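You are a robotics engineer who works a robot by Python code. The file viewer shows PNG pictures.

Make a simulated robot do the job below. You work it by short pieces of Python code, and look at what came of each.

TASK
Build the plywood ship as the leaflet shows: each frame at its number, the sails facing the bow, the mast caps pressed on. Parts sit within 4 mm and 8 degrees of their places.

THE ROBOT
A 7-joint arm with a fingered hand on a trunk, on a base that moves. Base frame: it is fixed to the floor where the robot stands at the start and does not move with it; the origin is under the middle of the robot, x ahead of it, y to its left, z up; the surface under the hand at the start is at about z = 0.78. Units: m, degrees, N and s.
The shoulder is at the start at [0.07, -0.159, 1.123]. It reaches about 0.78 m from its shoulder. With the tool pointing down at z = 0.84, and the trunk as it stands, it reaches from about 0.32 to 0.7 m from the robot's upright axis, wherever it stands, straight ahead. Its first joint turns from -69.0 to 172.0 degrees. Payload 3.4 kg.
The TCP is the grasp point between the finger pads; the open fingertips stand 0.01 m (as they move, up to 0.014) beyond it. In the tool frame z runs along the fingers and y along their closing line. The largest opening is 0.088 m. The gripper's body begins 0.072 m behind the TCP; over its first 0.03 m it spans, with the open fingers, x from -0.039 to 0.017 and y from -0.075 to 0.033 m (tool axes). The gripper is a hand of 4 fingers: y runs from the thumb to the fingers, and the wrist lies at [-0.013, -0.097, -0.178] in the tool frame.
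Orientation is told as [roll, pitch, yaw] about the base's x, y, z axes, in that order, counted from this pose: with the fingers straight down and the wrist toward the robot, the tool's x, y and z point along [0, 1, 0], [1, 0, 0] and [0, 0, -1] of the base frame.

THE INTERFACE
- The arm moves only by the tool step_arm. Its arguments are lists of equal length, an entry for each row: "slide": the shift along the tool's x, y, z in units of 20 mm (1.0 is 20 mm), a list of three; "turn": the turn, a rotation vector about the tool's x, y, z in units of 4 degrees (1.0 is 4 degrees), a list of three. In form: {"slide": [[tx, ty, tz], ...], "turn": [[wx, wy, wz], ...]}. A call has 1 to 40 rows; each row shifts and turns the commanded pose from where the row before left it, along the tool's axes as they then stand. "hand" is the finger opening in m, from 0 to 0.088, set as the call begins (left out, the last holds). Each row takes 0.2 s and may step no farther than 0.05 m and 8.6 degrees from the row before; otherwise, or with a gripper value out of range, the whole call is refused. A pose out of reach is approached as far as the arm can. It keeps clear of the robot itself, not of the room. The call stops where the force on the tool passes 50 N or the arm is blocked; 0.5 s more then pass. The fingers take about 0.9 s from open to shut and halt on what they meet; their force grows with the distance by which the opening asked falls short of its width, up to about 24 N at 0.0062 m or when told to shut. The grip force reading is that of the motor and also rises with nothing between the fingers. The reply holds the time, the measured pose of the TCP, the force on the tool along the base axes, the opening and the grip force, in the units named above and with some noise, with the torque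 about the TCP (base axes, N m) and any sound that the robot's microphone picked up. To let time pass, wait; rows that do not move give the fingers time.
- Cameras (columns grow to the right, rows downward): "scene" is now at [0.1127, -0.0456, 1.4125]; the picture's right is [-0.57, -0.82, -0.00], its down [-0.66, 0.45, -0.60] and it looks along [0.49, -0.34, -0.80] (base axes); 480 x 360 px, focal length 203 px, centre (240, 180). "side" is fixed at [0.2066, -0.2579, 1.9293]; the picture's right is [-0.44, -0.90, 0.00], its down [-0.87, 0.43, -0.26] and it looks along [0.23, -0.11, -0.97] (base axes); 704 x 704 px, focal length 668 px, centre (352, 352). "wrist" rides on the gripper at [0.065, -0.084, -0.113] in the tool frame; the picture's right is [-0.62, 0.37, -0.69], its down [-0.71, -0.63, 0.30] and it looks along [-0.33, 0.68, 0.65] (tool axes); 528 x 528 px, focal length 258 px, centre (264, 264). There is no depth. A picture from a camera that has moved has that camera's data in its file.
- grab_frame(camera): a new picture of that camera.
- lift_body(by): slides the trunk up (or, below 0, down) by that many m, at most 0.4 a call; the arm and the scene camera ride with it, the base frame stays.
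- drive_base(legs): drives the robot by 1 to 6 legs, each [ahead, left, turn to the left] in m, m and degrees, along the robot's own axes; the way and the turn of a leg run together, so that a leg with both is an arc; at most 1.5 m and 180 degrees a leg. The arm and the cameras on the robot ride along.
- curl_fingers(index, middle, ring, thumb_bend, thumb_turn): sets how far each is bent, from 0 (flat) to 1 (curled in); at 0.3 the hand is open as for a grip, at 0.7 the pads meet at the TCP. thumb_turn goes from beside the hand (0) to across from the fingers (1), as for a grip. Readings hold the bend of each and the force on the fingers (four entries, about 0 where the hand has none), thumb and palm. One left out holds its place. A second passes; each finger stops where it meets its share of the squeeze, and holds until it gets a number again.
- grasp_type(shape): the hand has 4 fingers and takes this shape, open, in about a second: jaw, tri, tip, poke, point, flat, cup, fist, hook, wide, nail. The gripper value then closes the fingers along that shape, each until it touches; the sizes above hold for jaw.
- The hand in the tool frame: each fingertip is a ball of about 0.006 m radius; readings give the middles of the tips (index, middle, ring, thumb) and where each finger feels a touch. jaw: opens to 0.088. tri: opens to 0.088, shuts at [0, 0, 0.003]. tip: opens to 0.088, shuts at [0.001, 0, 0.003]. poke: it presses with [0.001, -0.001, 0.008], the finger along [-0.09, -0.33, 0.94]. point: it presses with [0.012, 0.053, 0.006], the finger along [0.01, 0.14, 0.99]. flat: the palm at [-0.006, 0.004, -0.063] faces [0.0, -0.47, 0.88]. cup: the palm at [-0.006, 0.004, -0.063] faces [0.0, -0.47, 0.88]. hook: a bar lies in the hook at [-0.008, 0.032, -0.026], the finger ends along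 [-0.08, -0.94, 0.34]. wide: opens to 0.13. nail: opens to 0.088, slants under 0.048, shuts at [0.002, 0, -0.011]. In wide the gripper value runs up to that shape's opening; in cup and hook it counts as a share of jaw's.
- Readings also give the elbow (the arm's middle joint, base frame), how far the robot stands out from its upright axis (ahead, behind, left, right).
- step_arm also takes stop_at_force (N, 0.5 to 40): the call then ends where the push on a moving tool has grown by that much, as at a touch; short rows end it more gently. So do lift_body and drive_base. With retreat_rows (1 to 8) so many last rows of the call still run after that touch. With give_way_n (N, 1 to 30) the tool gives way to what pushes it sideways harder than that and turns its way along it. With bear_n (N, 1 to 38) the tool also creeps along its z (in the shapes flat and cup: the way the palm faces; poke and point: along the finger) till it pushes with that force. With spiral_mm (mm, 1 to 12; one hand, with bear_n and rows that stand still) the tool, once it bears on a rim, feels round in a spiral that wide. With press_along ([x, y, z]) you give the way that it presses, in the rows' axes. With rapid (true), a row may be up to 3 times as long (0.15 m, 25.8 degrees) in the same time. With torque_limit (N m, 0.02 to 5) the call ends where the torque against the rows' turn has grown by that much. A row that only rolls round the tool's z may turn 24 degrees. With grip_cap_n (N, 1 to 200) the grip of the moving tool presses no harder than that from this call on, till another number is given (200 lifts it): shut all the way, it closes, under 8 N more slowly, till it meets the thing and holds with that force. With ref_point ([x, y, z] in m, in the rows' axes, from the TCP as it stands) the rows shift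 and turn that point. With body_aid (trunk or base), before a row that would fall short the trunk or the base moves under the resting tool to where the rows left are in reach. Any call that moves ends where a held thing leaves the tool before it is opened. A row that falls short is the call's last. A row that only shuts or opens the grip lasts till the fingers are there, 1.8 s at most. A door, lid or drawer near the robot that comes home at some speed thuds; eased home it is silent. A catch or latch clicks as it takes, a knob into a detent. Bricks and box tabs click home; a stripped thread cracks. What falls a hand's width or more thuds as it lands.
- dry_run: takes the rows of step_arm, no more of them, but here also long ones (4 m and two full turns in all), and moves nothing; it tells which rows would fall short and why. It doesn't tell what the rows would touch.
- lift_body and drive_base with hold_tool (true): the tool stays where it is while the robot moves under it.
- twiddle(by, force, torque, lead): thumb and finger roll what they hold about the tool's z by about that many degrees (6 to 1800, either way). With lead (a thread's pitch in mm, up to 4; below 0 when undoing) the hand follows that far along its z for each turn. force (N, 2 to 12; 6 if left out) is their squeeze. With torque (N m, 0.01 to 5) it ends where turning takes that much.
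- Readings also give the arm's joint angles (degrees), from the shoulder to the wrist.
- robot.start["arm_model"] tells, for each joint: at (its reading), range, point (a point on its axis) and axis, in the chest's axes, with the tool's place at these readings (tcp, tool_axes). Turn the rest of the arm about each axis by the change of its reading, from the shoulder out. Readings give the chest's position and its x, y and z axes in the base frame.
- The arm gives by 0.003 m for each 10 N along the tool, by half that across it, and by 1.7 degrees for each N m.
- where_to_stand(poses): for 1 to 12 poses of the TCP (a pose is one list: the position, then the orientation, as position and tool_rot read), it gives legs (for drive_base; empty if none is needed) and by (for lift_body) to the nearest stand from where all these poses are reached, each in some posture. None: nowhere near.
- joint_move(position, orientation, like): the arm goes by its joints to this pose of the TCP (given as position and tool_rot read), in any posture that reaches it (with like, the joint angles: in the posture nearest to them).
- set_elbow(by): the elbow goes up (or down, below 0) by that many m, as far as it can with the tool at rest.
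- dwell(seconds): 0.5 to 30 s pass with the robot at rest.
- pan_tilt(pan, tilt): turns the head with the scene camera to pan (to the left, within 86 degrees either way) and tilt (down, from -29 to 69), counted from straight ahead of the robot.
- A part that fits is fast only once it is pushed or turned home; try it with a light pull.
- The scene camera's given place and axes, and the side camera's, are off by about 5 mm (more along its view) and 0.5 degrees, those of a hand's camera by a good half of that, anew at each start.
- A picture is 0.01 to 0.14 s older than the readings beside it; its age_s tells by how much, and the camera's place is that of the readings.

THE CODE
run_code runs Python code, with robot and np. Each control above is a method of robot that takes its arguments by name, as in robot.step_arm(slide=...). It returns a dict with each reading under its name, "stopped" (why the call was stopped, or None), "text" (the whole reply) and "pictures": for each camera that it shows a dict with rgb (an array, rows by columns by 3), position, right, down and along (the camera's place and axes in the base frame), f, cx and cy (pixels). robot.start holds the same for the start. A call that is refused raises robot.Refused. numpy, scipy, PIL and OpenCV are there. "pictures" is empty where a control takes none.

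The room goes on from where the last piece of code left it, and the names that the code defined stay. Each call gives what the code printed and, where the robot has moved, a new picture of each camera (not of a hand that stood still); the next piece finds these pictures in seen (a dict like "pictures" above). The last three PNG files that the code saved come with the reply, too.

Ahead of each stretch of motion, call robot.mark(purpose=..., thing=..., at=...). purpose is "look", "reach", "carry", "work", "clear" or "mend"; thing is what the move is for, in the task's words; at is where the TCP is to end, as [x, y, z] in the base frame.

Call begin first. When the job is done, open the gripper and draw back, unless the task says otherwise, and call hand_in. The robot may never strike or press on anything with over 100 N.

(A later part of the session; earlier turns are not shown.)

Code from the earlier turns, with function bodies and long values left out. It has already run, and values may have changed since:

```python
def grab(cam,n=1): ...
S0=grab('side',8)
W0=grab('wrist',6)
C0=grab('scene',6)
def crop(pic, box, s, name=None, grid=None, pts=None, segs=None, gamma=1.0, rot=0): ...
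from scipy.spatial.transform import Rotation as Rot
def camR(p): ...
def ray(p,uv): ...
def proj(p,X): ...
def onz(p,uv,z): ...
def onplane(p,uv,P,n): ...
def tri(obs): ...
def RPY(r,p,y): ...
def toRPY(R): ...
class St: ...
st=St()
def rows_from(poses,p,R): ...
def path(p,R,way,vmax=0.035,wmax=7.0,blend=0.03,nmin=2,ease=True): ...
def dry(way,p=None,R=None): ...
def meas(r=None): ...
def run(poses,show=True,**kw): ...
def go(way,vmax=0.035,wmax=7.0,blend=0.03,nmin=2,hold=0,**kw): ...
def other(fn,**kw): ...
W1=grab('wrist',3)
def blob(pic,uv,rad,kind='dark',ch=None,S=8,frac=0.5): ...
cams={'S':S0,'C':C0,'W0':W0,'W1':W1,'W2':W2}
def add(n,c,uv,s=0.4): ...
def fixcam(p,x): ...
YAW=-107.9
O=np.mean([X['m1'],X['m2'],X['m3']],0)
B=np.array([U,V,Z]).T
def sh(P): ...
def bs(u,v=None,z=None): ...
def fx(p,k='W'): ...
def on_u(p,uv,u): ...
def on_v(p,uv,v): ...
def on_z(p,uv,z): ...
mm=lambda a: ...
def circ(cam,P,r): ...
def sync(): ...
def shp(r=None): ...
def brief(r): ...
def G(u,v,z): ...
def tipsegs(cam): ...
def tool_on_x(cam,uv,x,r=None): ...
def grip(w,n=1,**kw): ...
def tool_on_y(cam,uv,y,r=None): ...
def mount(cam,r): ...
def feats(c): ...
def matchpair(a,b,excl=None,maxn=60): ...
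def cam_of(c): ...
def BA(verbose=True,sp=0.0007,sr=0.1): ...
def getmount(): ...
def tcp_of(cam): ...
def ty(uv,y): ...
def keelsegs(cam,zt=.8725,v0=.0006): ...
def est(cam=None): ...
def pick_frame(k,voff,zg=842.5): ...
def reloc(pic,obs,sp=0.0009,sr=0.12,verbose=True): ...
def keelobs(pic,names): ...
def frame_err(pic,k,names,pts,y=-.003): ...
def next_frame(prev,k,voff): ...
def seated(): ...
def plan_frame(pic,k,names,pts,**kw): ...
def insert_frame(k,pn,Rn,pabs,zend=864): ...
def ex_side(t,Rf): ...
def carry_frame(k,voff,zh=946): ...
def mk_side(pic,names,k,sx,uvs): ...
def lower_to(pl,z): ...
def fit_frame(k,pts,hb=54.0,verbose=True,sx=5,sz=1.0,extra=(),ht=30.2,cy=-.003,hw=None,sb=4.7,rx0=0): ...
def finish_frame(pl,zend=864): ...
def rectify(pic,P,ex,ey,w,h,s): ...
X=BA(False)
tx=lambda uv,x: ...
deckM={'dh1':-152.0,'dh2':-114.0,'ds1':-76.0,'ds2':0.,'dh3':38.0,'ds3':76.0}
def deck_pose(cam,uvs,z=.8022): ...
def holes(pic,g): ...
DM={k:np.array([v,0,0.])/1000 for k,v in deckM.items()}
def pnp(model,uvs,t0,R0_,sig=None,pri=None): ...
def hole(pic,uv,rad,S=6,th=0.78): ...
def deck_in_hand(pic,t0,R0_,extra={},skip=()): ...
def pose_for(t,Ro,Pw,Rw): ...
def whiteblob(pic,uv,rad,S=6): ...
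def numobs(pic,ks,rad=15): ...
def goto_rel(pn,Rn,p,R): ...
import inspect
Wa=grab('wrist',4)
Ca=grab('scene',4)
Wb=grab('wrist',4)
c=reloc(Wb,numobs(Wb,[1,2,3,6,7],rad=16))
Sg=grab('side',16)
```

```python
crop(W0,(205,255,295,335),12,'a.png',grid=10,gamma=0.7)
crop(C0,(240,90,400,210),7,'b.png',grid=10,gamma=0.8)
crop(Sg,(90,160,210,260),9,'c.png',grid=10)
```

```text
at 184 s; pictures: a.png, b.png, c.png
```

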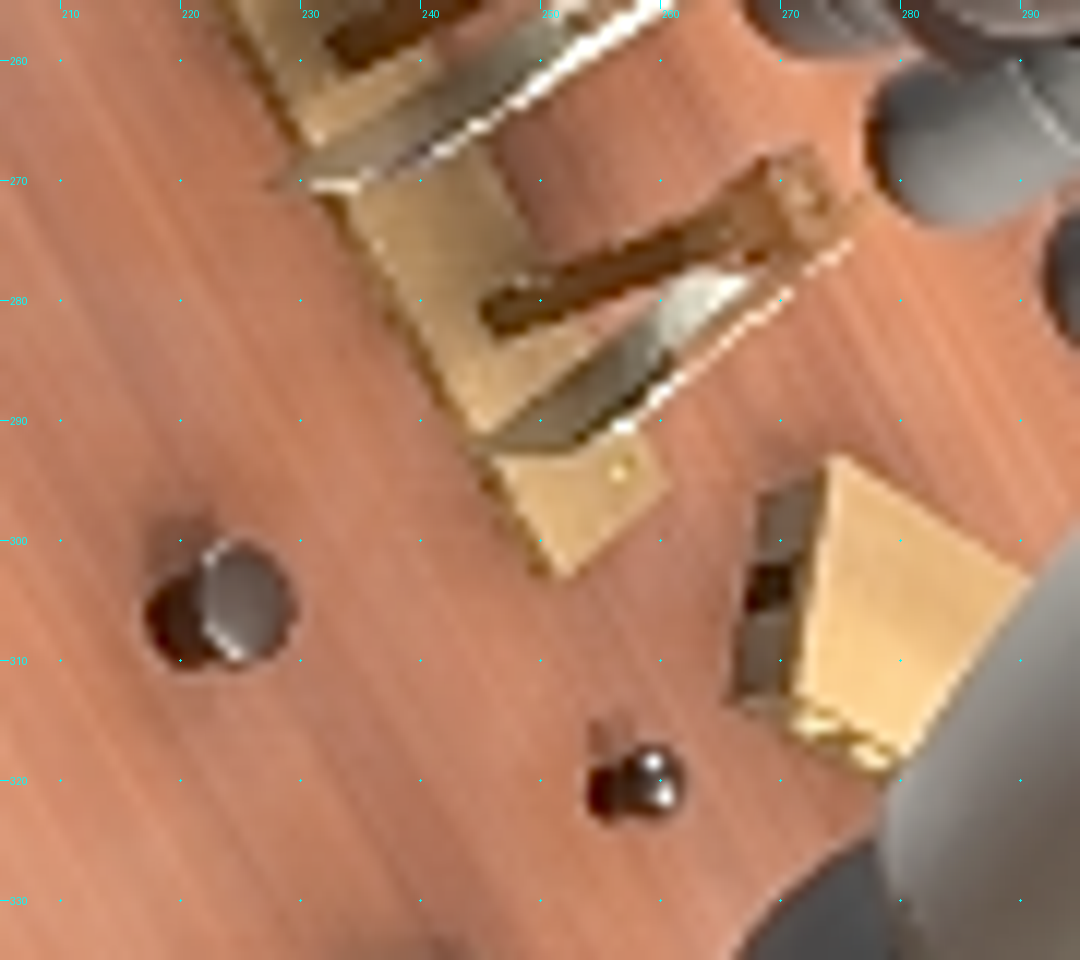

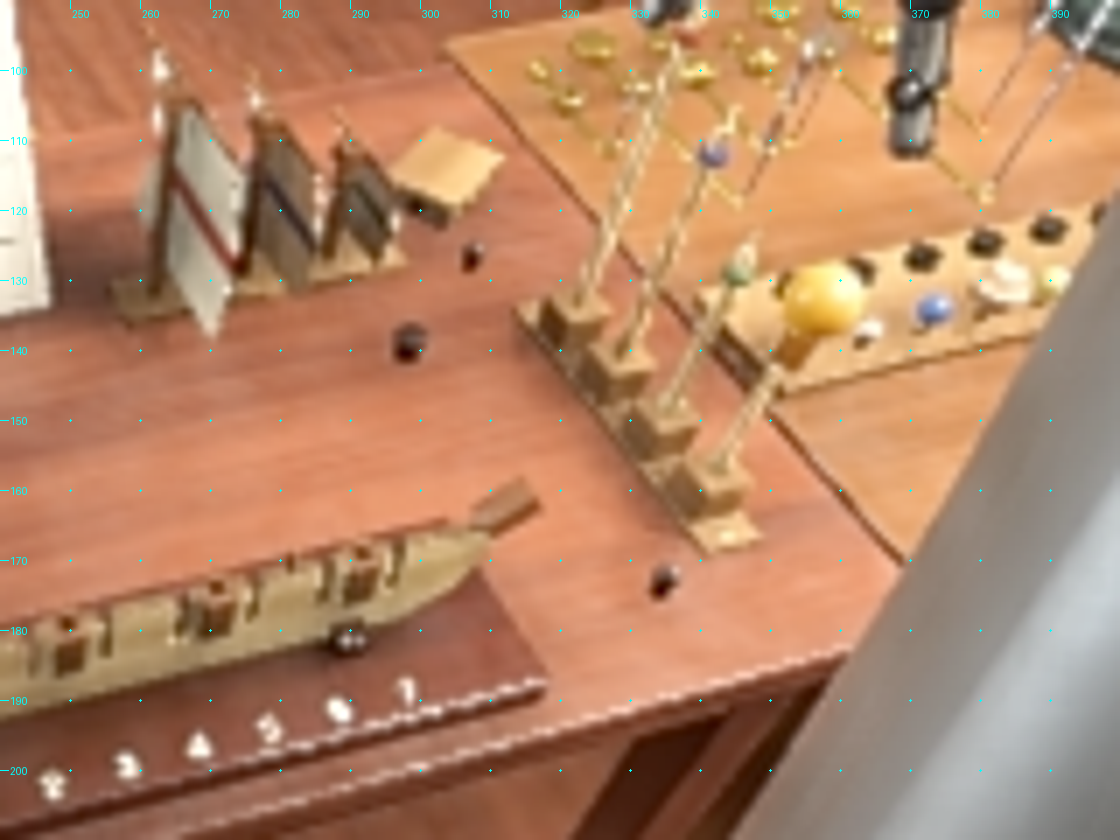

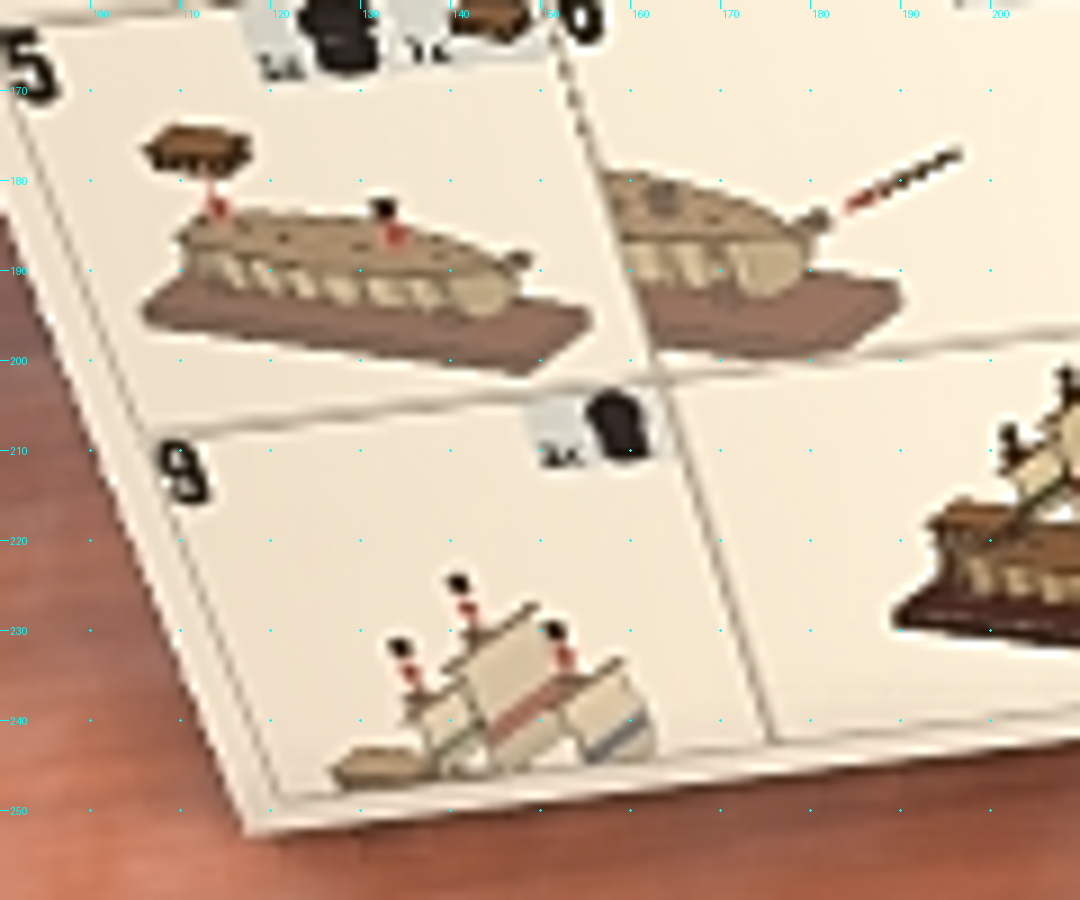

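```python
cS=cam_of('S'); cC=cam_of('C'); c0=cam_of('W0')
def T3(name,obs):
    P,e=tri(obs); print(name,mm(sh(P)),e); return P
Pcap=T3('capstan top',[(cS,(465.4,263.7)),(c0,(225.6,305.1))])
T3('capstan base',[(cS,(464.2,266.2)),(c0,(220.9,306.7))])
cb1=T3('cab L',[(cS,(478.2,183.8)),(c0,(274.3,292.6))])
cb2=T3('cab N',[(cS,(499.6,204.2)),(c0,(271.6,314.0))])
print('others',mm(on_z(cS,(526.4,179.7),cb1[2])),mm(on_z(cS,(504.7,160.2),cb1[2])))
T3('cab N base',[(cS,(496.8,207.5)),(c0,(265.7,313.5))])
T3('cab L base',[(cS,(477.7,189.5)),(c0,(268.2,296))])
T3('cap2 ball',[(cS,(501.0,224.8)),(c0,(259.2,319.8))])
T3('cap2 base',[(cS,(499.5,227.7)),(c0,(256.0,321.0))])
T3('green sail top',[(cS,(455,194.6)),(c0,(272,271.2))])
T3('rack screw',[(cS,(468.5,210.1)),(c0,(256.6,293.9))])
crop(Sg,(500,195,580,390),6,'a.png',grid=10,gamma=0.9)
crop(Sg,(355,135,485,265),8,'b.png',grid=10,gamma=0.8)
crop(W0,(105,295,280,445),6,'c.png',grid=10,gamma=0.8)
```

```text
capstan top [222.2 205.1 803.6] [[0.1, -0.0], [-0.1, -0.1]]
capstan base [223.9 208.9 781.4] [[-0.1, 0.0], [0.1, 0.1]]
cab L [275.  358.3 803.8] [[-0.1, 0.0], [0.1, 0.2]]
cab N [307.7 311.3 804.3] [[0.8, -0.0], [-0.6, -0.9]]
others [365.8 353.7 803.8] [334.  399.5 803.8]
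cab N base [306.8 316.  782.2] [[0.1, -0.0], [-0.1, -0.1]]
cab L base [279.5 360.7 776.6] [[-0.1, 0.0], [0.1, 0.2]]
cap2 ball [302.5 274.  796.3] [[-0.3, 0.0], [0.2, 0.3]]
cap2 base [302.7 273.8 784.4] [[-0.0, 0.0], [0.0, 0.0]]
green sail top [210.8 306.7 875.7] [[-0.1, 0.0], [0.1, 0.1]]
rack screw [251.2 315.3 788.6] [[-0.1, 0.0], [0.0, 0.1]]
at 184 s; pictures: a.png, b.png, c.png
```

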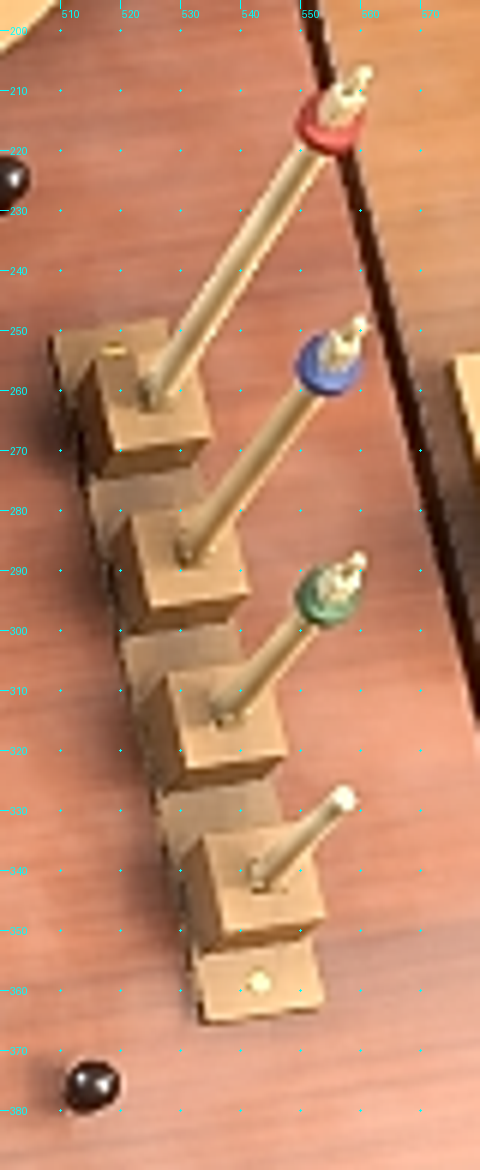

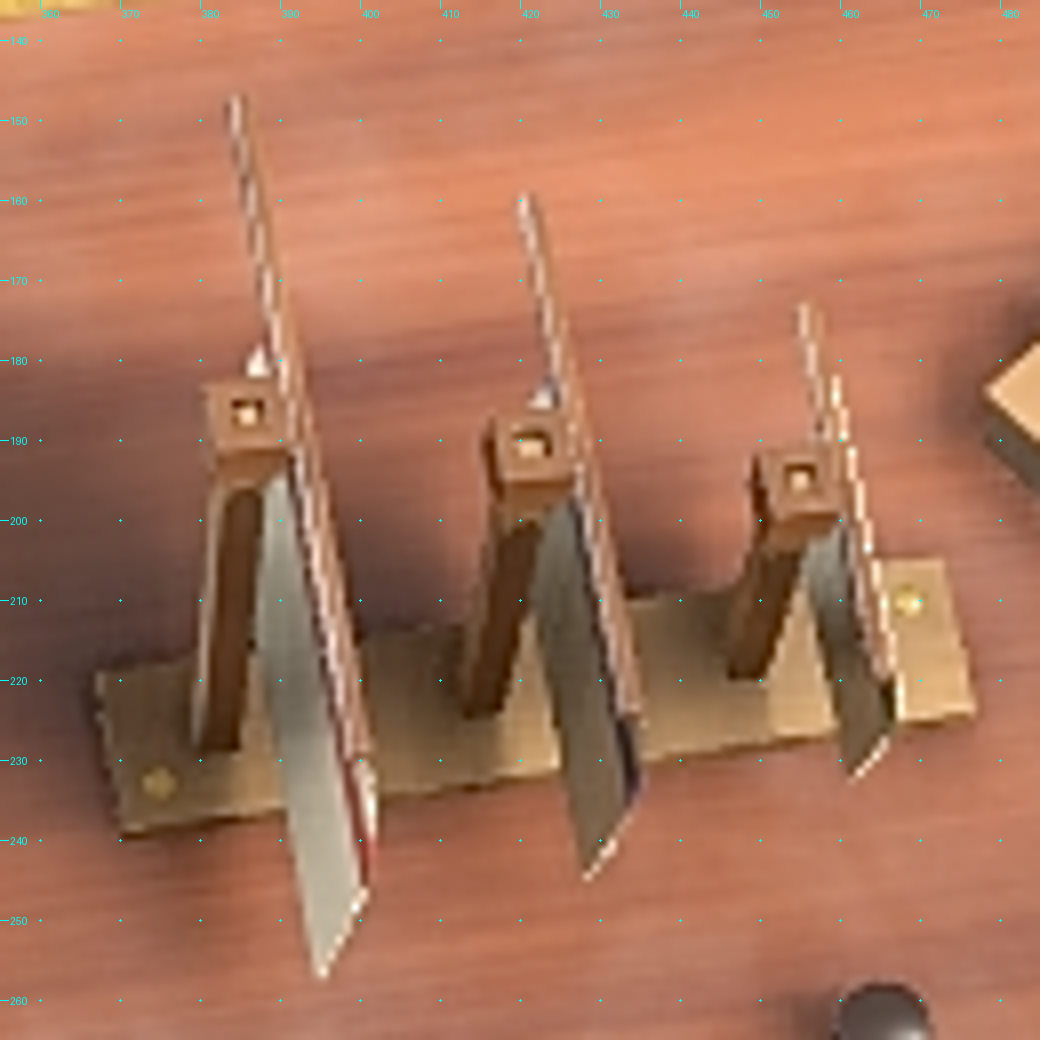

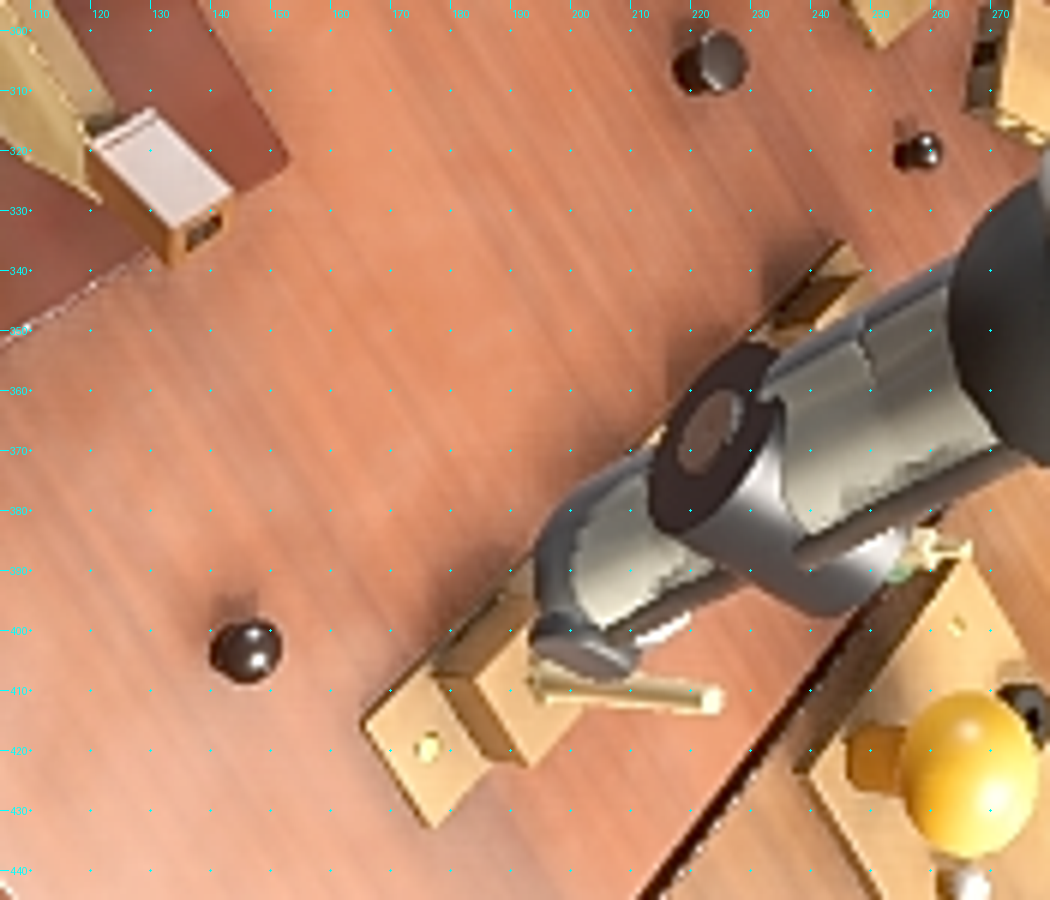

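```python
T3('bowsprit top',[(cS,(557.2,328)),(c0,(223.3,411.6)),(cC,(350.6,143))])
T3('bowsprit base',[(cS,(543,341.5)),(c0,(194.5,409.5))])
T3('holder screw',[(cS,(543.2,358.7)),(c0,(176.2,419.4))])
T3('green top',[(cS,(559.8,288.3)),(c0,(265.8,386.7))])
T3('green collar',[(cS,(554.9,294.3)),(cC,(345.4,128.7))])
T3('blue collar',[(cS,(554.9,255.6)),(cC,(341.8,112))])
T3('red collar',[(cS,(555,215.3)),(cC,(338,95))])
T3('cap3',[(cS,(515.7,375.7)),(c0,(146.8,403.3))])
for n,uv in (('red',(525,261)),('blue',(531,287.3)),('green',(537,314)),('bow',(543,341.5))): print(n,mm(on_z(cS,uv,0.815)))
for n,uv in (('c1',(533.3,349.5)),('c2',(554,347.5)),('c3',(550.3,332.5)),('c4',(534,334.3))): print(n,mm(on_z(cS,uv,0.815)))
am=robot.start['arm_model']; print(am)
print('O',O,'robot',mm(sh([0,0,0])))
crop(Sg,(380,330,640,520),4,'a.png',grid=20,gamma=0.8)
crop(Sg,(130,480,480,704),3,'b.png',grid=20,gamma=0.8)
```

```text
bowsprit top [328.1  41.1 890.2] [[0.1, -0.1], [-0.2, -0.2], [0.3, -0.0]]
bowsprit base [327.9  39.6 810.9] [[0.9, 0.5], [-0.1, -0.9]]
holder screw [327.8  15.4 787.7] [[-0.0, -0.0], [0.0, 0.0]]
green top [327.8  90.7 941.8] [[0.1, 0.0], [-0.0, -0.1]]
green collar [326.9  90.2 916.8] [[-0.2, -0.2], [0.5, 0.2]]
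blue collar [327.1 141.1 954.7] [[-0.1, -0.1], [0.4, 0.2]]
red collar [326.9 191.5 993.5] [[-0.2, -0.1], [0.5, 0.2]]
cap3 [272.6  -8.3 790.9] [[-0.1, -0.0], [0.0, 0.1]]
red [325.6 190.5 815. ]
blue [325.7 140.1 815. ]
green [325.6  90.1 815. ]
bow [325.2  39.7 815. ]
c1 [305.6  28.1 815. ]
c2 [341.7  26.5 815. ]
c3 [341.3  53.8 815. ]
c4 [312.6  54.6 815. ]
{'at': [169.64, 16.41, -67.24, 90.09, 42.89, -62.44, -85.51], 'range': [[-66.0, 170.0], [-23.0, 147.0], [-147.0, 147.0], [2.0, 144.0], [-164.0, 164.0], [-115.0, 115.0], [-172.0, 172.0]], 'point': [[0.07, -0.0902, 0.0004], [0.07, -0.1569, 0.0005], [0.0845, -0.1805, 0.0798], [0.1278, -0.2608, 0.2553], [0.164, -0.3516, 0.2518], [0.2302, -0.5274, 0.1871], [0.2633, -0.5275, 0.1431]], 'axis': [[0.0, -1.0, 0.0017], [0.9837, -0.0003, -0.1799], [0.1725, -0.2809, 0.9441], [0.9268, 0.371, -0.059], [0.3334, -0.8847, -0.3258], [-0.7968, -0.0797, -0.599], [0.601, -0.0021, -0.7992]], 'slides': [False, False, False, False, False, False, False], 'tcp': [0.3269, -0.5153, 0.0091], 'tool_axes': [[0.0001, 1.0, -0.0025], [1.0, -0.0001, -0.001], [-0.001, -0.0025, -1.0]]}
O [ 0.4033 -0.3705  0.    ] robot [-228.6 -497.6    0. ]
at 184 s; pictures: a.png, b.png
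```

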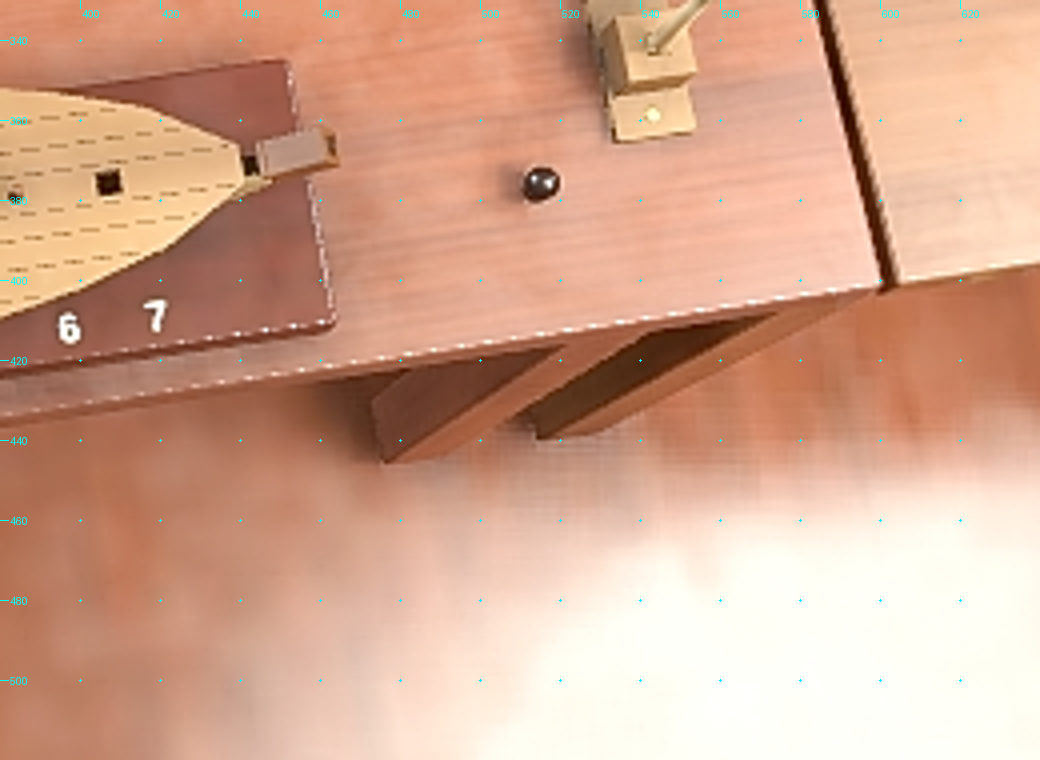

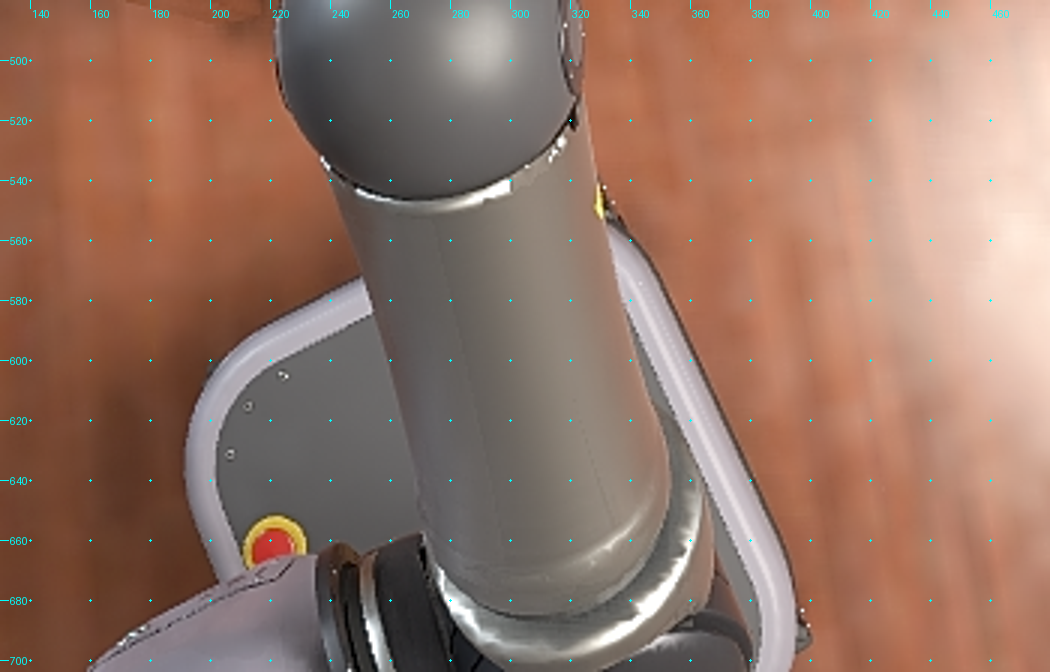

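```python
AQ=np.array(am['at']); AR=np.array(am['range']); AP=np.array(am['point']); AA=np.array(am['axis']); AA=AA/np.linalg.norm(AA,axis=1)[:,None]
ATC=np.array(am['tcp']); ATR=np.array(am['tool_axes']).T
def fk(q):
    R=np.eye(3); t=np.zeros(3); pts=[];axs=[]
    for i in range(7):
        pts.append(R@AP[i]+t); axs.append(R@AA[i])
        Ri=Rot.from_rotvec(AA[i]*np.radians(q[i]-AQ[i])).as_matrix()
        t=t+R@(AP[i]-Ri@AP[i]); R=R@Ri
    return R@ATC+t,R@ATR,np.array(pts),np.array(axs)
r=st.last; p_,R_,pts,_=fk(r['joint angles']); print(p_+r['chest position'],r['position'],toRPY(R_),r['tool_rot'],pts[3]+r['chest position'])
def ik(p,R,q0,n=60,w0=0.0):
    q=np.array(q0,float)
    for k in range(n):
        a,A,pts,axs=fk(q); e=np.concatenate([p-a,0.2*Rot.from_matrix(R@A.T).as_rotvec()])
        if np.linalg.norm(e)<2e-4: break
        J=np.vstack([np.cross(axs,a-pts).T,0.2*axs.T])
        dq=J.T@np.linalg.solve(J@J.T+1e-4*np.eye(6),e); dq=np.degrees(dq); dq*=min(1,15/np.abs(dq).max())
        q=np.clip(q+dq,AR[:,0],AR[:,1])
    return q,np.linalg.norm(e)
def chestpose(u,v,hd,z=1.1207):
    return G(u,v,z*1000),Rot.from_euler('z',hd,degrees=True).as_matrix()
def ikw(P,R,ch,q0): 
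    c,Rc=ch; q,e=ik(Rc.T@(P-c),Rc.T@R,q0); pts=fk(q)[2]@Rc.T+c
    return q,e,pts
def RD(phi,tilt=0,pitch=0):
    "tool down, closing line (thumb->fingers) at angle phi from +u in the ship frame"
    return RPY(0,0,phi+YAW)@Rot.from_euler('yx',[tilt,pitch],degrees=True).as_matrix()
def RS(x,z):
    x=B@np.array(x,float); z=B@np.array(z,float); x/=np.linalg.norm(x); z=z-x*(x@z); z/=np.linalg.norm(z)
    return np.array([x,np.cross(z,x),z]).T
c25,s25=np.cos(np.radians(25)),np.sin(np.radians(25))
PS={'capstan':(G(223,207,795),RD(90)),'capstan2':(G(38,0,890),RD(110)),'cabin':(G(320,356,792),RD(35)),'cabin2':(G(-133,0,888),RD(180)),
'bs':(G(328,41,875),RD(90)),'bs2':(G(235,0,920),RS([-s25,0,c25],[-c25,0,-s25])),'red':(G(328,191,1030),RD(90)),'m2':(G(0,0,1090),RD(90)),'m1':(G(-76,0,990),RD(90)),'m1b':(G(-76,0,990),RD(180)),
'sailG':(G(211,307,870),RD(90)),'sailR':(G(90,307,1000),RD(90)),'cap1':(G(-130,95,795),RD(110)),'cap3':(G(272,-8,795),RD(60))}
q0=r['joint angles']
for stand in [(0,-320,0,1.05),(30,-330,0,1.05),(0,-340,10,1.05),(60,-330,10,1.05)]:
    ch=chestpose(*stand); print(stand,'shoulder',mm(sh(ch[0]+ch[1]@AP[1])))
    for k,(P,R) in PS.items():
        q,e,pts=ikw(P,R,ch,q0); print('   ',k,q.round(0),round(e*1000,1),'elbow',mm(sh(pts[3])).round(0))
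def pl(P,R): return list(np.round(P,4))+list(np.round(toRPY(R),1))
w=robot.where_to_stand(poses=[[float(x) for x in pl(*PS[k])] for k in ['capstan','capstan2','cabin','cabin2','bs','bs2','red','m2','m1','sailG','sailR','cap1']]); print(w['text'])
```

```text
[ 0.4261 -0.3003  0.8677] [0.4272, -0.3026, 0.8667] [ -3.3989  -2.7054 -16.9153] [-3.3, -2.6, -16.8] [ 0.2616 -0.2071  1.3206]
(0, -320, 0, 1.05) shoulder [ 127.8 -205.2 1050.5]
    capstan [146.  27. -28. 118. -29.  18.  10.] 0.0 elbow [ 211.  -13. 1238.]
    capstan2 [170.  -3.   3. 144.  -8.  19.  10.] 131.4 elbow [  87. -138. 1320.]
    cabin [106.  10. -44.  64.  21. -25.  39.] 0.0 elbow [ 111.   70. 1107.]
    cabin2 [144.  31.  39. 135. -65. -14.   3.] 0.0 elbow [ 200.   -9. 1239.]
    bs [ 170.   18.  -73.  138.   73.  -19. -126.] 105.1 elbow [ 218. -120. 1303.]
    bs2 [ 169.   36.  -83.  128. -118.   84.   85.] 0.1 elbow [ 292. -106. 1256.]
    red [170.  10. -54. 103.  39. -38. -62.] 1.5 elbow [ 175. -123. 1315.]
    m2 [170.  51.  67. 136. -64. -91.  91.] 0.2 elbow [ 305. -101. 1242.]
    m1 [170.  23.  54. 140. -69. -62. 111.] 0.2 elbow [ 192. -118. 1310.]
    m1b [163.  50.  40. 136. -39. -38. -19.] 0.0 elbow [ 296.  -69. 1230.]
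    sailG [147.  30. -17.  96. -28.  -8.   9.] 0.0 elbow [ 220.  -15. 1236.]
    sailR [156.   9. -11.  93. -13. -25.  13.] 0.0 elbow [ 130.  -59. 1291.]
    cap1 [146. -23.  19. 126.  28.  21.  -1.] 0.2 elbow [ -35.  -86. 1246.]
    cap3 [154.  18. -56. 144. -20.  48.  14.] 140.1 elbow [ 192.  -50. 1276.]
(30, -330, 0, 1.05) shoulder [ 157.8 -215.2 1050.5]
    capstan [143.  22. -24. 118. -24.  18.  11.] 0.0 elbow [ 212.  -13. 1238.]
    capstan2 [170.  -2.  12. 144.  12.  17.  -2.] 104.5 elbow [ 117. -148. 1321.]
    cabin [104.   6. -46.  62.  24. -28.  42.] 0.0 elbow [ 121.   59. 1099.]
    cabin2 [141.  25.  42. 129. -60. -14.   1.] 0.2 elbow [ 200.  -11. 1240.]
    bs [170.  17. -68. 142.  24.  -8. -77.] 166.6 elbow [ 242. -130. 1305.]
    bs2 [ 170.   34.  -79.  133. -116.   79.   84.] 0.1 elbow [ 314. -119. 1263.]
    red [170.   8. -49. 105.  36. -35. -56.] 4.5 elbow [ 195. -134. 1317.]
    m2 [170.  43.  64. 132. -64. -86.  92.] 0.2 elbow [ 306. -114. 1267.]
    m1 [170.  15.  53. 134. -66. -58. 109.] 0.2 elbow [ 184. -138. 1320.]
    m1b [156.  44.  45. 131. -40. -36. -17.] 0.1 elbow [ 296.  -60. 1240.]
    sailG [144.  25. -14.  95. -24.  -8.  10.] 0.0 elbow [ 224.  -15. 1236.]
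    sailR [153.   5.  -9.  89. -10. -27.  15.] 0.1 elbow [ 138.  -61. 1285.]
    cap1 [144. -23.  21. 119.  43.  19. -15.] 0.6 elbow [  -8.  -89. 1239.]
    cap3 [154.  11. -45. 144.  -9.  47.  15.] 173.7 elbow [ 186.  -63. 1285.]
(0, -340, 10, 1.05) shoulder [ 105.9 -204.7 1050.5]
    capstan [153.  35. -41. 117. -35.  16.  11.] 0.0 elbow [ 208.  -19. 1235.]
    capstan2 [170. -16. -13. 144. -42.  25.  43.] 148.8 elbow [   8. -172. 1312.]
    cabin [108.  24. -46.  61.  18. -25.  39.] 0.0 elbow [ 109.   71. 1107.]
    cabin2 [153.  42.  25. 138. -66. -16.  -0.] 0.0 elbow [ 205.  -14. 1231.]
    bs [170.  20. -85. 134. -92.  38.  45.] 0.2 elbow [ 191. -107. 1300.]
    bs2 [ 170.   40.  -96.  123. -117.   91.   84.] 0.1 elbow [ 268.  -83. 1245.]
    red [170.  13. -67. 100.  42. -41. -66.] 0.2 elbow [ 159. -112. 1311.]
    m2 [170.  20.  15. 138. -26. -80.  52.] 300.5 elbow [ 148. -100. 1308.]
    m1 [170.  36.  47. 144. -75. -72. 112.] 0.5 elbow [ 206.  -83. 1283.]
    m1b [170.  68.  33. 137. -54. -51.  -9.] 0.2 elbow [ 308.  -47. 1166.]
    sailG [155.  39. -28.  94. -33. -10.   9.] 0.1 elbow [ 220.  -20. 1230.]
    sailR [160.  16. -21.  93. -16. -25.  13.] 0.0 elbow [ 128.  -60. 1290.]
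    cap1 [144. -20.   7. 129.  13.  22.  16.] 0.0 elbow [ -64.  -97. 1246.]
    cap3 [156.  26. -70. 144. -26.  49.  16.] 101.0 elbow [ 184.  -41. 1265.]
(60, -330, 10, 1.05) shoulder [ 165.9 -194.7 1050.5]
    capstan [147.  25. -33. 123. -23.  22.  12.] 0.0 elbow [ 208.    4. 1245.]
    capstan2 [170.  -6.  10. 144.  15.  17.   4.] 119.4 elbow [  99. -144. 1319.]
    cabin [108.  12. -48.  71.  25. -24.  40.] 0.0 elbow [ 113.   74. 1115.]
    cabin2 [149.  25.  31. 131. -57.  -8.   3.] 0.0 elbow [ 183.   -8. 1260.]
    bs [170.  12. -79. 144. -81.  36.  38.] 16.2 elbow [ 216. -110. 1314.]
    bs2 [ 170.   35.  -93.  137. -115.   85.   78.] 0.2 elbow [ 310.  -78. 1262.]
    red [170.   4. -63. 111.  46. -37. -64.] 0.4 elbow [ 176. -120. 1322.]
    m2 [170.  46.  63. 132. -65. -93.  99.] 0.1 elbow [ 304.  -65. 1258.]
    m1 [170.  17.  49. 134. -66. -62. 113.] 0.2 elbow [ 189. -108. 1317.]
    m1b [166.  46.  34. 133. -42. -34. -11.] 0.0 elbow [ 299.  -42. 1245.]
    sailG [150.  27. -26. 101. -24.  -4.  12.] 0.0 elbow [ 223.   -4. 1249.]
    sailR [157.   7. -18.  95. -10. -25.  16.] 0.0 elbow [ 140.  -57. 1294.]
    cap1 [144. -23.  14. 121.  41.  17.  -7.] 0.6 elbow [ -18.  -96. 1239.]
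    cap3 [166.  -0. -56. 144. -12.  41.  18.] 287.3 elbow [ 148. -113. 1319.]
legs: None
by: None
at 184 s; pictures: scene, wrist, side
```

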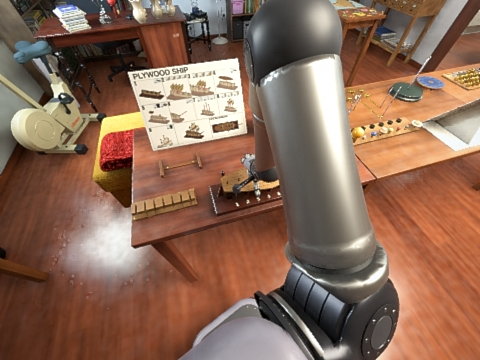

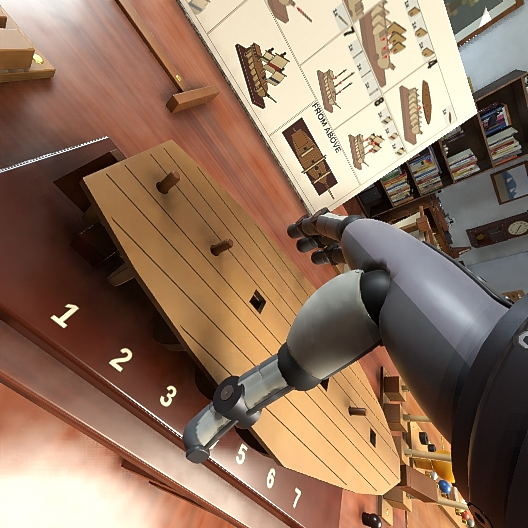

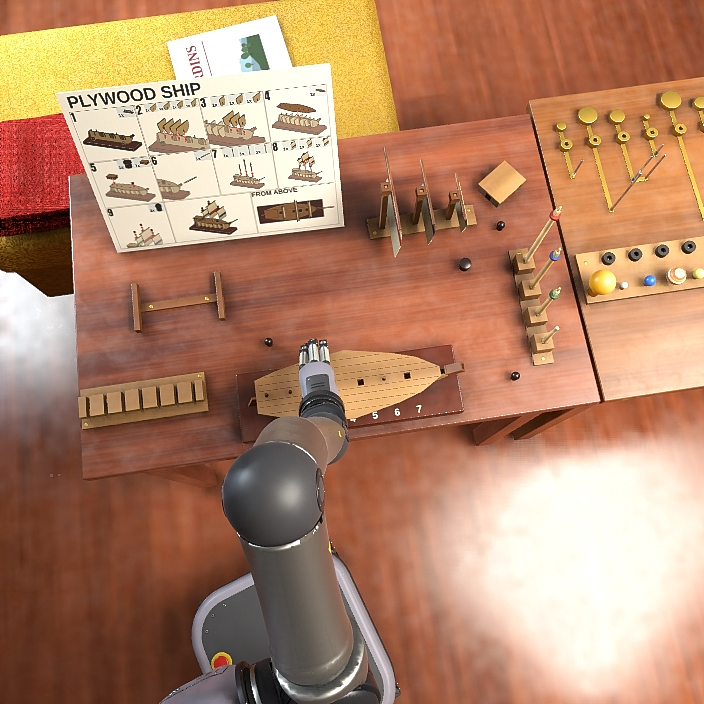

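```python
sync()
D=G(-13,-335,0)-np.array([-0.0012,0.0019,0]); print('drive',D)
def seqtest(way,D=np.zeros(3),q0=None,ch=None,show=True):
    r=st.last; q=np.array(q0 if q0 is not None else r['joint angles']); ch=ch or (np.array(r['chest position'])+D,np.array(r['chest axes']).T)
    p,R=st.p+D,st.R
    for P,Rw in way:
        for a,A in path(p,R,[(P,Rw)],vmax=0.04,wmax=10,ease=False):
            q,e,pts=ikw(a,A,ch,q)
        p,R=P,Rw
        if show: print(mm(sh(P)).round(0),q.round(0),round(e*1000,1),'elbow',mm(sh(pts[3])).round(0),'wrist',mm(sh(pts[5])).round(0))
    return q
up=(st.p+D+[0,0,0.09],RD(75))
for ph in (10,175):
    way=[up,(G(223,207,860),RD(60)),(G(223,207,793),RD(60)),(G(200,180,900),RD(60)),(G(38,0,930),RD(ph)),(G(38,0,888),RD(ph)),(G(38,0,940),RD(ph)),(G(230,200,980),RD(50)),(G(320,356,900),RD(35)),(G(320,356,792),RD(35)),(G(320,356,920),RD(35)),(G(200,200,980),RD(70)),(G(-133,0,940),RD(180)),(G(-133,0,887),RD(180))]
    print(ph); seqtest(way,D)
    try: dry([(P-D,R) for P,R in way])
    except Exception as e: print(e)
```

```text
drive [ 0.0897 -0.257   0.    ]
10
[145. 166. 957.] [159.  -1. -23. 131.  -3.   7.  18.] 0.0 elbow [  84.  -96. 1372.] wrist [ 132.   69. 1135.]
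[223. 207. 860.] [134.   8. -28. 116.   4.  14.  23.] 0.0 elbow [ 102.    2. 1295.] wrist [ 185.  117. 1038.]
[223. 207. 793.] [122.  11. -25. 110.   6.  21.  24.] 0.0 elbow [ 104.   35. 1241.] wrist [185. 117. 971.]
[200. 180. 900.] [143.   1. -28. 125.   5.  12.  23.] 0.0 elbow [  78.  -35. 1330.] wrist [ 162.   90. 1078.]
[ 38.   0. 930.] [166. -22.  20. 139. -24. -43. 141.] 0.0 elbow [ -18. -170. 1363.] wrist [ -55.  -29. 1108.]
[ 38.   0. 888.] [155. -23.  19. 137. -32. -37. 153.] 0.2 elbow [ -35. -131. 1341.] wrist [ -55.  -29. 1066.]
[ 38.   0. 940.] [166. -16.  21. 139. -31. -47. 147.] 0.0 elbow [   8. -159. 1373.] wrist [ -55.  -29. 1118.]
[230. 200. 980.] [160.  12. -25. 118. -75. -20.  98.] 0.1 elbow [ 150.  -86. 1367.] wrist [ 177.  118. 1158.]
[320. 356. 900.] [120.  35.  -5.  58. -59. -39.  78.] 0.0 elbow [ 206.   32. 1212.] wrist [ 248.  290. 1078.]
[320. 356. 792.] [100.  34.  -0.  48. -57. -32.  82.] 0.1 elbow [ 195.   51. 1132.] wrist [248. 290. 970.]
[320. 356. 920.] [123.  35.  -5.  59. -59. -41.  77.] 0.0 elbow [ 209.   27. 1222.] wrist [ 248.  290. 1098.]
[200. 200. 980.] [164.  15. -25. 121. -87. -11.  91.] 0.0 elbow [ 167.  -98. 1370.] wrist [ 179.  105. 1158.]
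[-133.    0.  940.] [ 150.   21.   27.  134. -159.    6.   97.] 0.0 elbow [ 151.  -42. 1337.] wrist [ -36.   12. 1118.]
[-133.    0.  887.] [ 136.   23.   28.  133. -162.   -3.   93.] 0.0 elbow [ 148.    1. 1294.] wrist [ -36.   12. 1065.]
every row is in reach
fingertips at the last pose, as now bent (base frame): [[0.371, 0.08, 0.896], [0.385, 0.077, 0.895], [0.398, 0.072, 0.898], [0.333, -0.052, 0.897]]
175
[145. 166. 957.] [159.  -1. -23. 131.  -3.   7.  18.] 0.0 elbow [  84.  -96. 1372.] wrist [ 132.   69. 1135.]
[223. 207. 860.] [134.   8. -28. 116.   4.  14.  23.] 0.0 elbow [ 102.    2. 1295.] wrist [ 185.  117. 1038.]
[223. 207. 793.] [122.  11. -25. 110.   6.  21.  24.] 0.0 elbow [ 104.   35. 1241.] wrist [185. 117. 971.]
[200. 180. 900.] [143.   1. -28. 125.   5.  12.  23.] 0.0 elbow [  78.  -35. 1330.] wrist [ 162.   90. 1078.]
[ 38.   0. 930.] [ 167.   14.  -20.  144. -118.   33.   32.] 15.0 elbow [ 165. -111. 1376.] wrist [ 137.   12. 1112.]
[ 38.   0. 888.] [ 159.   26.  -18.  144. -112.   22.   20.] 2.8 elbow [ 206.  -69. 1342.] wrist [ 136.    6. 1066.]
[ 38.   0. 940.] [ 169.   12.  -21.  144. -120.   36.   35.] 15.6 elbow [ 156. -122. 1382.] wrist [ 137.   12. 1122.]
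[230. 200. 980.] [154.   1. -32. 118. -43.  -9.  72.] 0.0 elbow [  93.  -76. 1362.] wrist [ 177.  118. 1158.]
[320. 356. 900.] [118.  26. -19.  58. -35. -33.  68.] 0.0 elbow [ 172.   41. 1214.] wrist [ 248.  290. 1078.]
[320. 356. 792.] [ 99.  27. -15.  48. -34. -28.  73.] 0.1 elbow [ 170.   57. 1131.] wrist [248. 290. 970.]
[320. 356. 920.] [121.  26. -20.  59. -36. -35.  67.] 0.0 elbow [ 174.   36. 1225.] wrist [ 248.  290. 1098.]
[200. 200. 980.] [159.   6. -29. 121. -52.  -2.  61.] 0.0 elbow [ 122.  -90. 1371.] wrist [ 179.  105. 1158.]
[-133.    0.  940.] [158.  -2.  16. 134. -96.  27.  45.] 0.0 elbow [  60. -102. 1371.] wrist [ -36.   12. 1118.]
[-133.    0.  887.] [146.  -0.  16. 133. -77.  23.  20.] 0.0 elbow [  53.  -51. 1337.] wrist [ -36.   13. 1065.]
would fall short: row 5, 6, 7, 8 (row 5: joint 1, 4 at its end (1 is at the shoulder); short by 0.101 m and 46.0 degrees; another posture of the arm reaches the last pose; with body_aid the robot looks for a place from which the rows are in reach)
fingertips at the last pose, as now bent (base frame): [[0.371, 0.08, 0.896], [0.385, 0.077, 0.895], [0.398, 0.072, 0.898], [0.333, -0.052, 0.897]]
at 184 s; pictures: scene, wrist, side
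```

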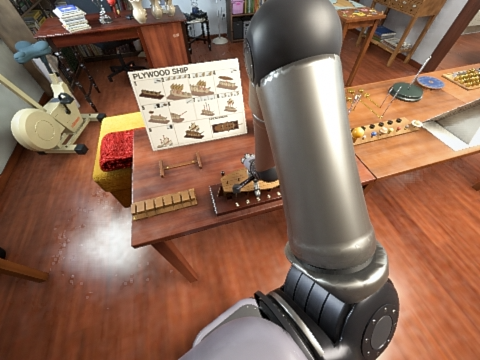

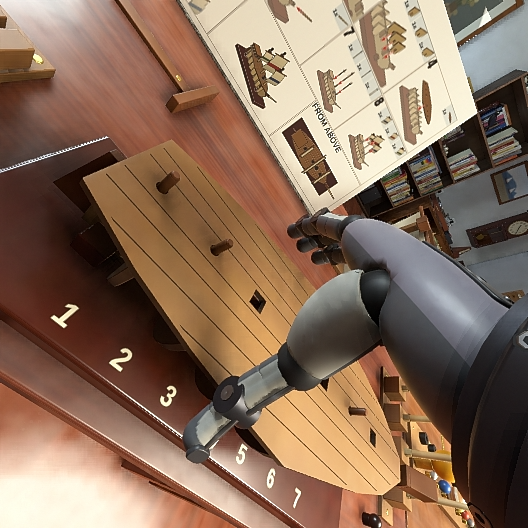

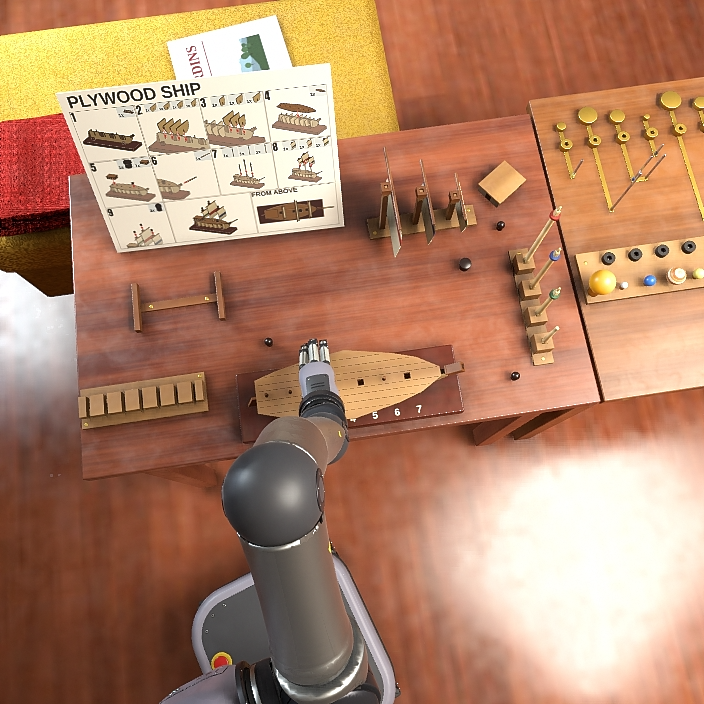

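```python
for n,uv,z in (('Rsock',(386,186.5),.936),('Ryard far',(384.4,147),.934),('Ryard near',(400,231),.934),('Bsock',(421.3,190.6),.906),('Byard far',(420.3,159.5),.904),('Byard near',(434,225),.904),('Gyard far',(455.5,173),.874),('Gyard near',(465.8,220),.874),('G belly far',(459,182),.84),('G belly near',(467,226),.84)):
    print(n,mm(on_z(cS,uv,z)))
crop(W0,(200,195,300,300),10,'a.png',grid=10,gamma=0.8)
crop(Ca,(215,140,295,220),12,'b.png',grid=10,gamma=0.7)
print(proj(cC,tcp_of(fx(Wa))[0]),proj(fx(Ca,'C'),Wa['position']),np.linalg.norm(np.array(Wa['position'])-Ca['position']))
crop(S0,(380,380,680,680),3.5,'c.png',grid=20)
```

```text
Rsock [ 86.9 307.1 936. ]
Ryard far [ 95.9 380.8 934. ]
Ryard near [ 97.1 226.4 934. ]
Bsock [148.7 307.  906. ]
Byard far [157.3 366.3 904. ]
Byard near [159.3 242.5 904. ]
Gyard far [219.9 348.5 874. ]
Gyard near [221.  257.4 874. ]
G belly far [231.4 348.2 840. ]
G belly near [229.5 261.2 840. ]
[250.2491 180.1165] [237.3161 188.271 ] 0.5295132670670301
at 184 s; pictures: a.png, b.png, c.png
```

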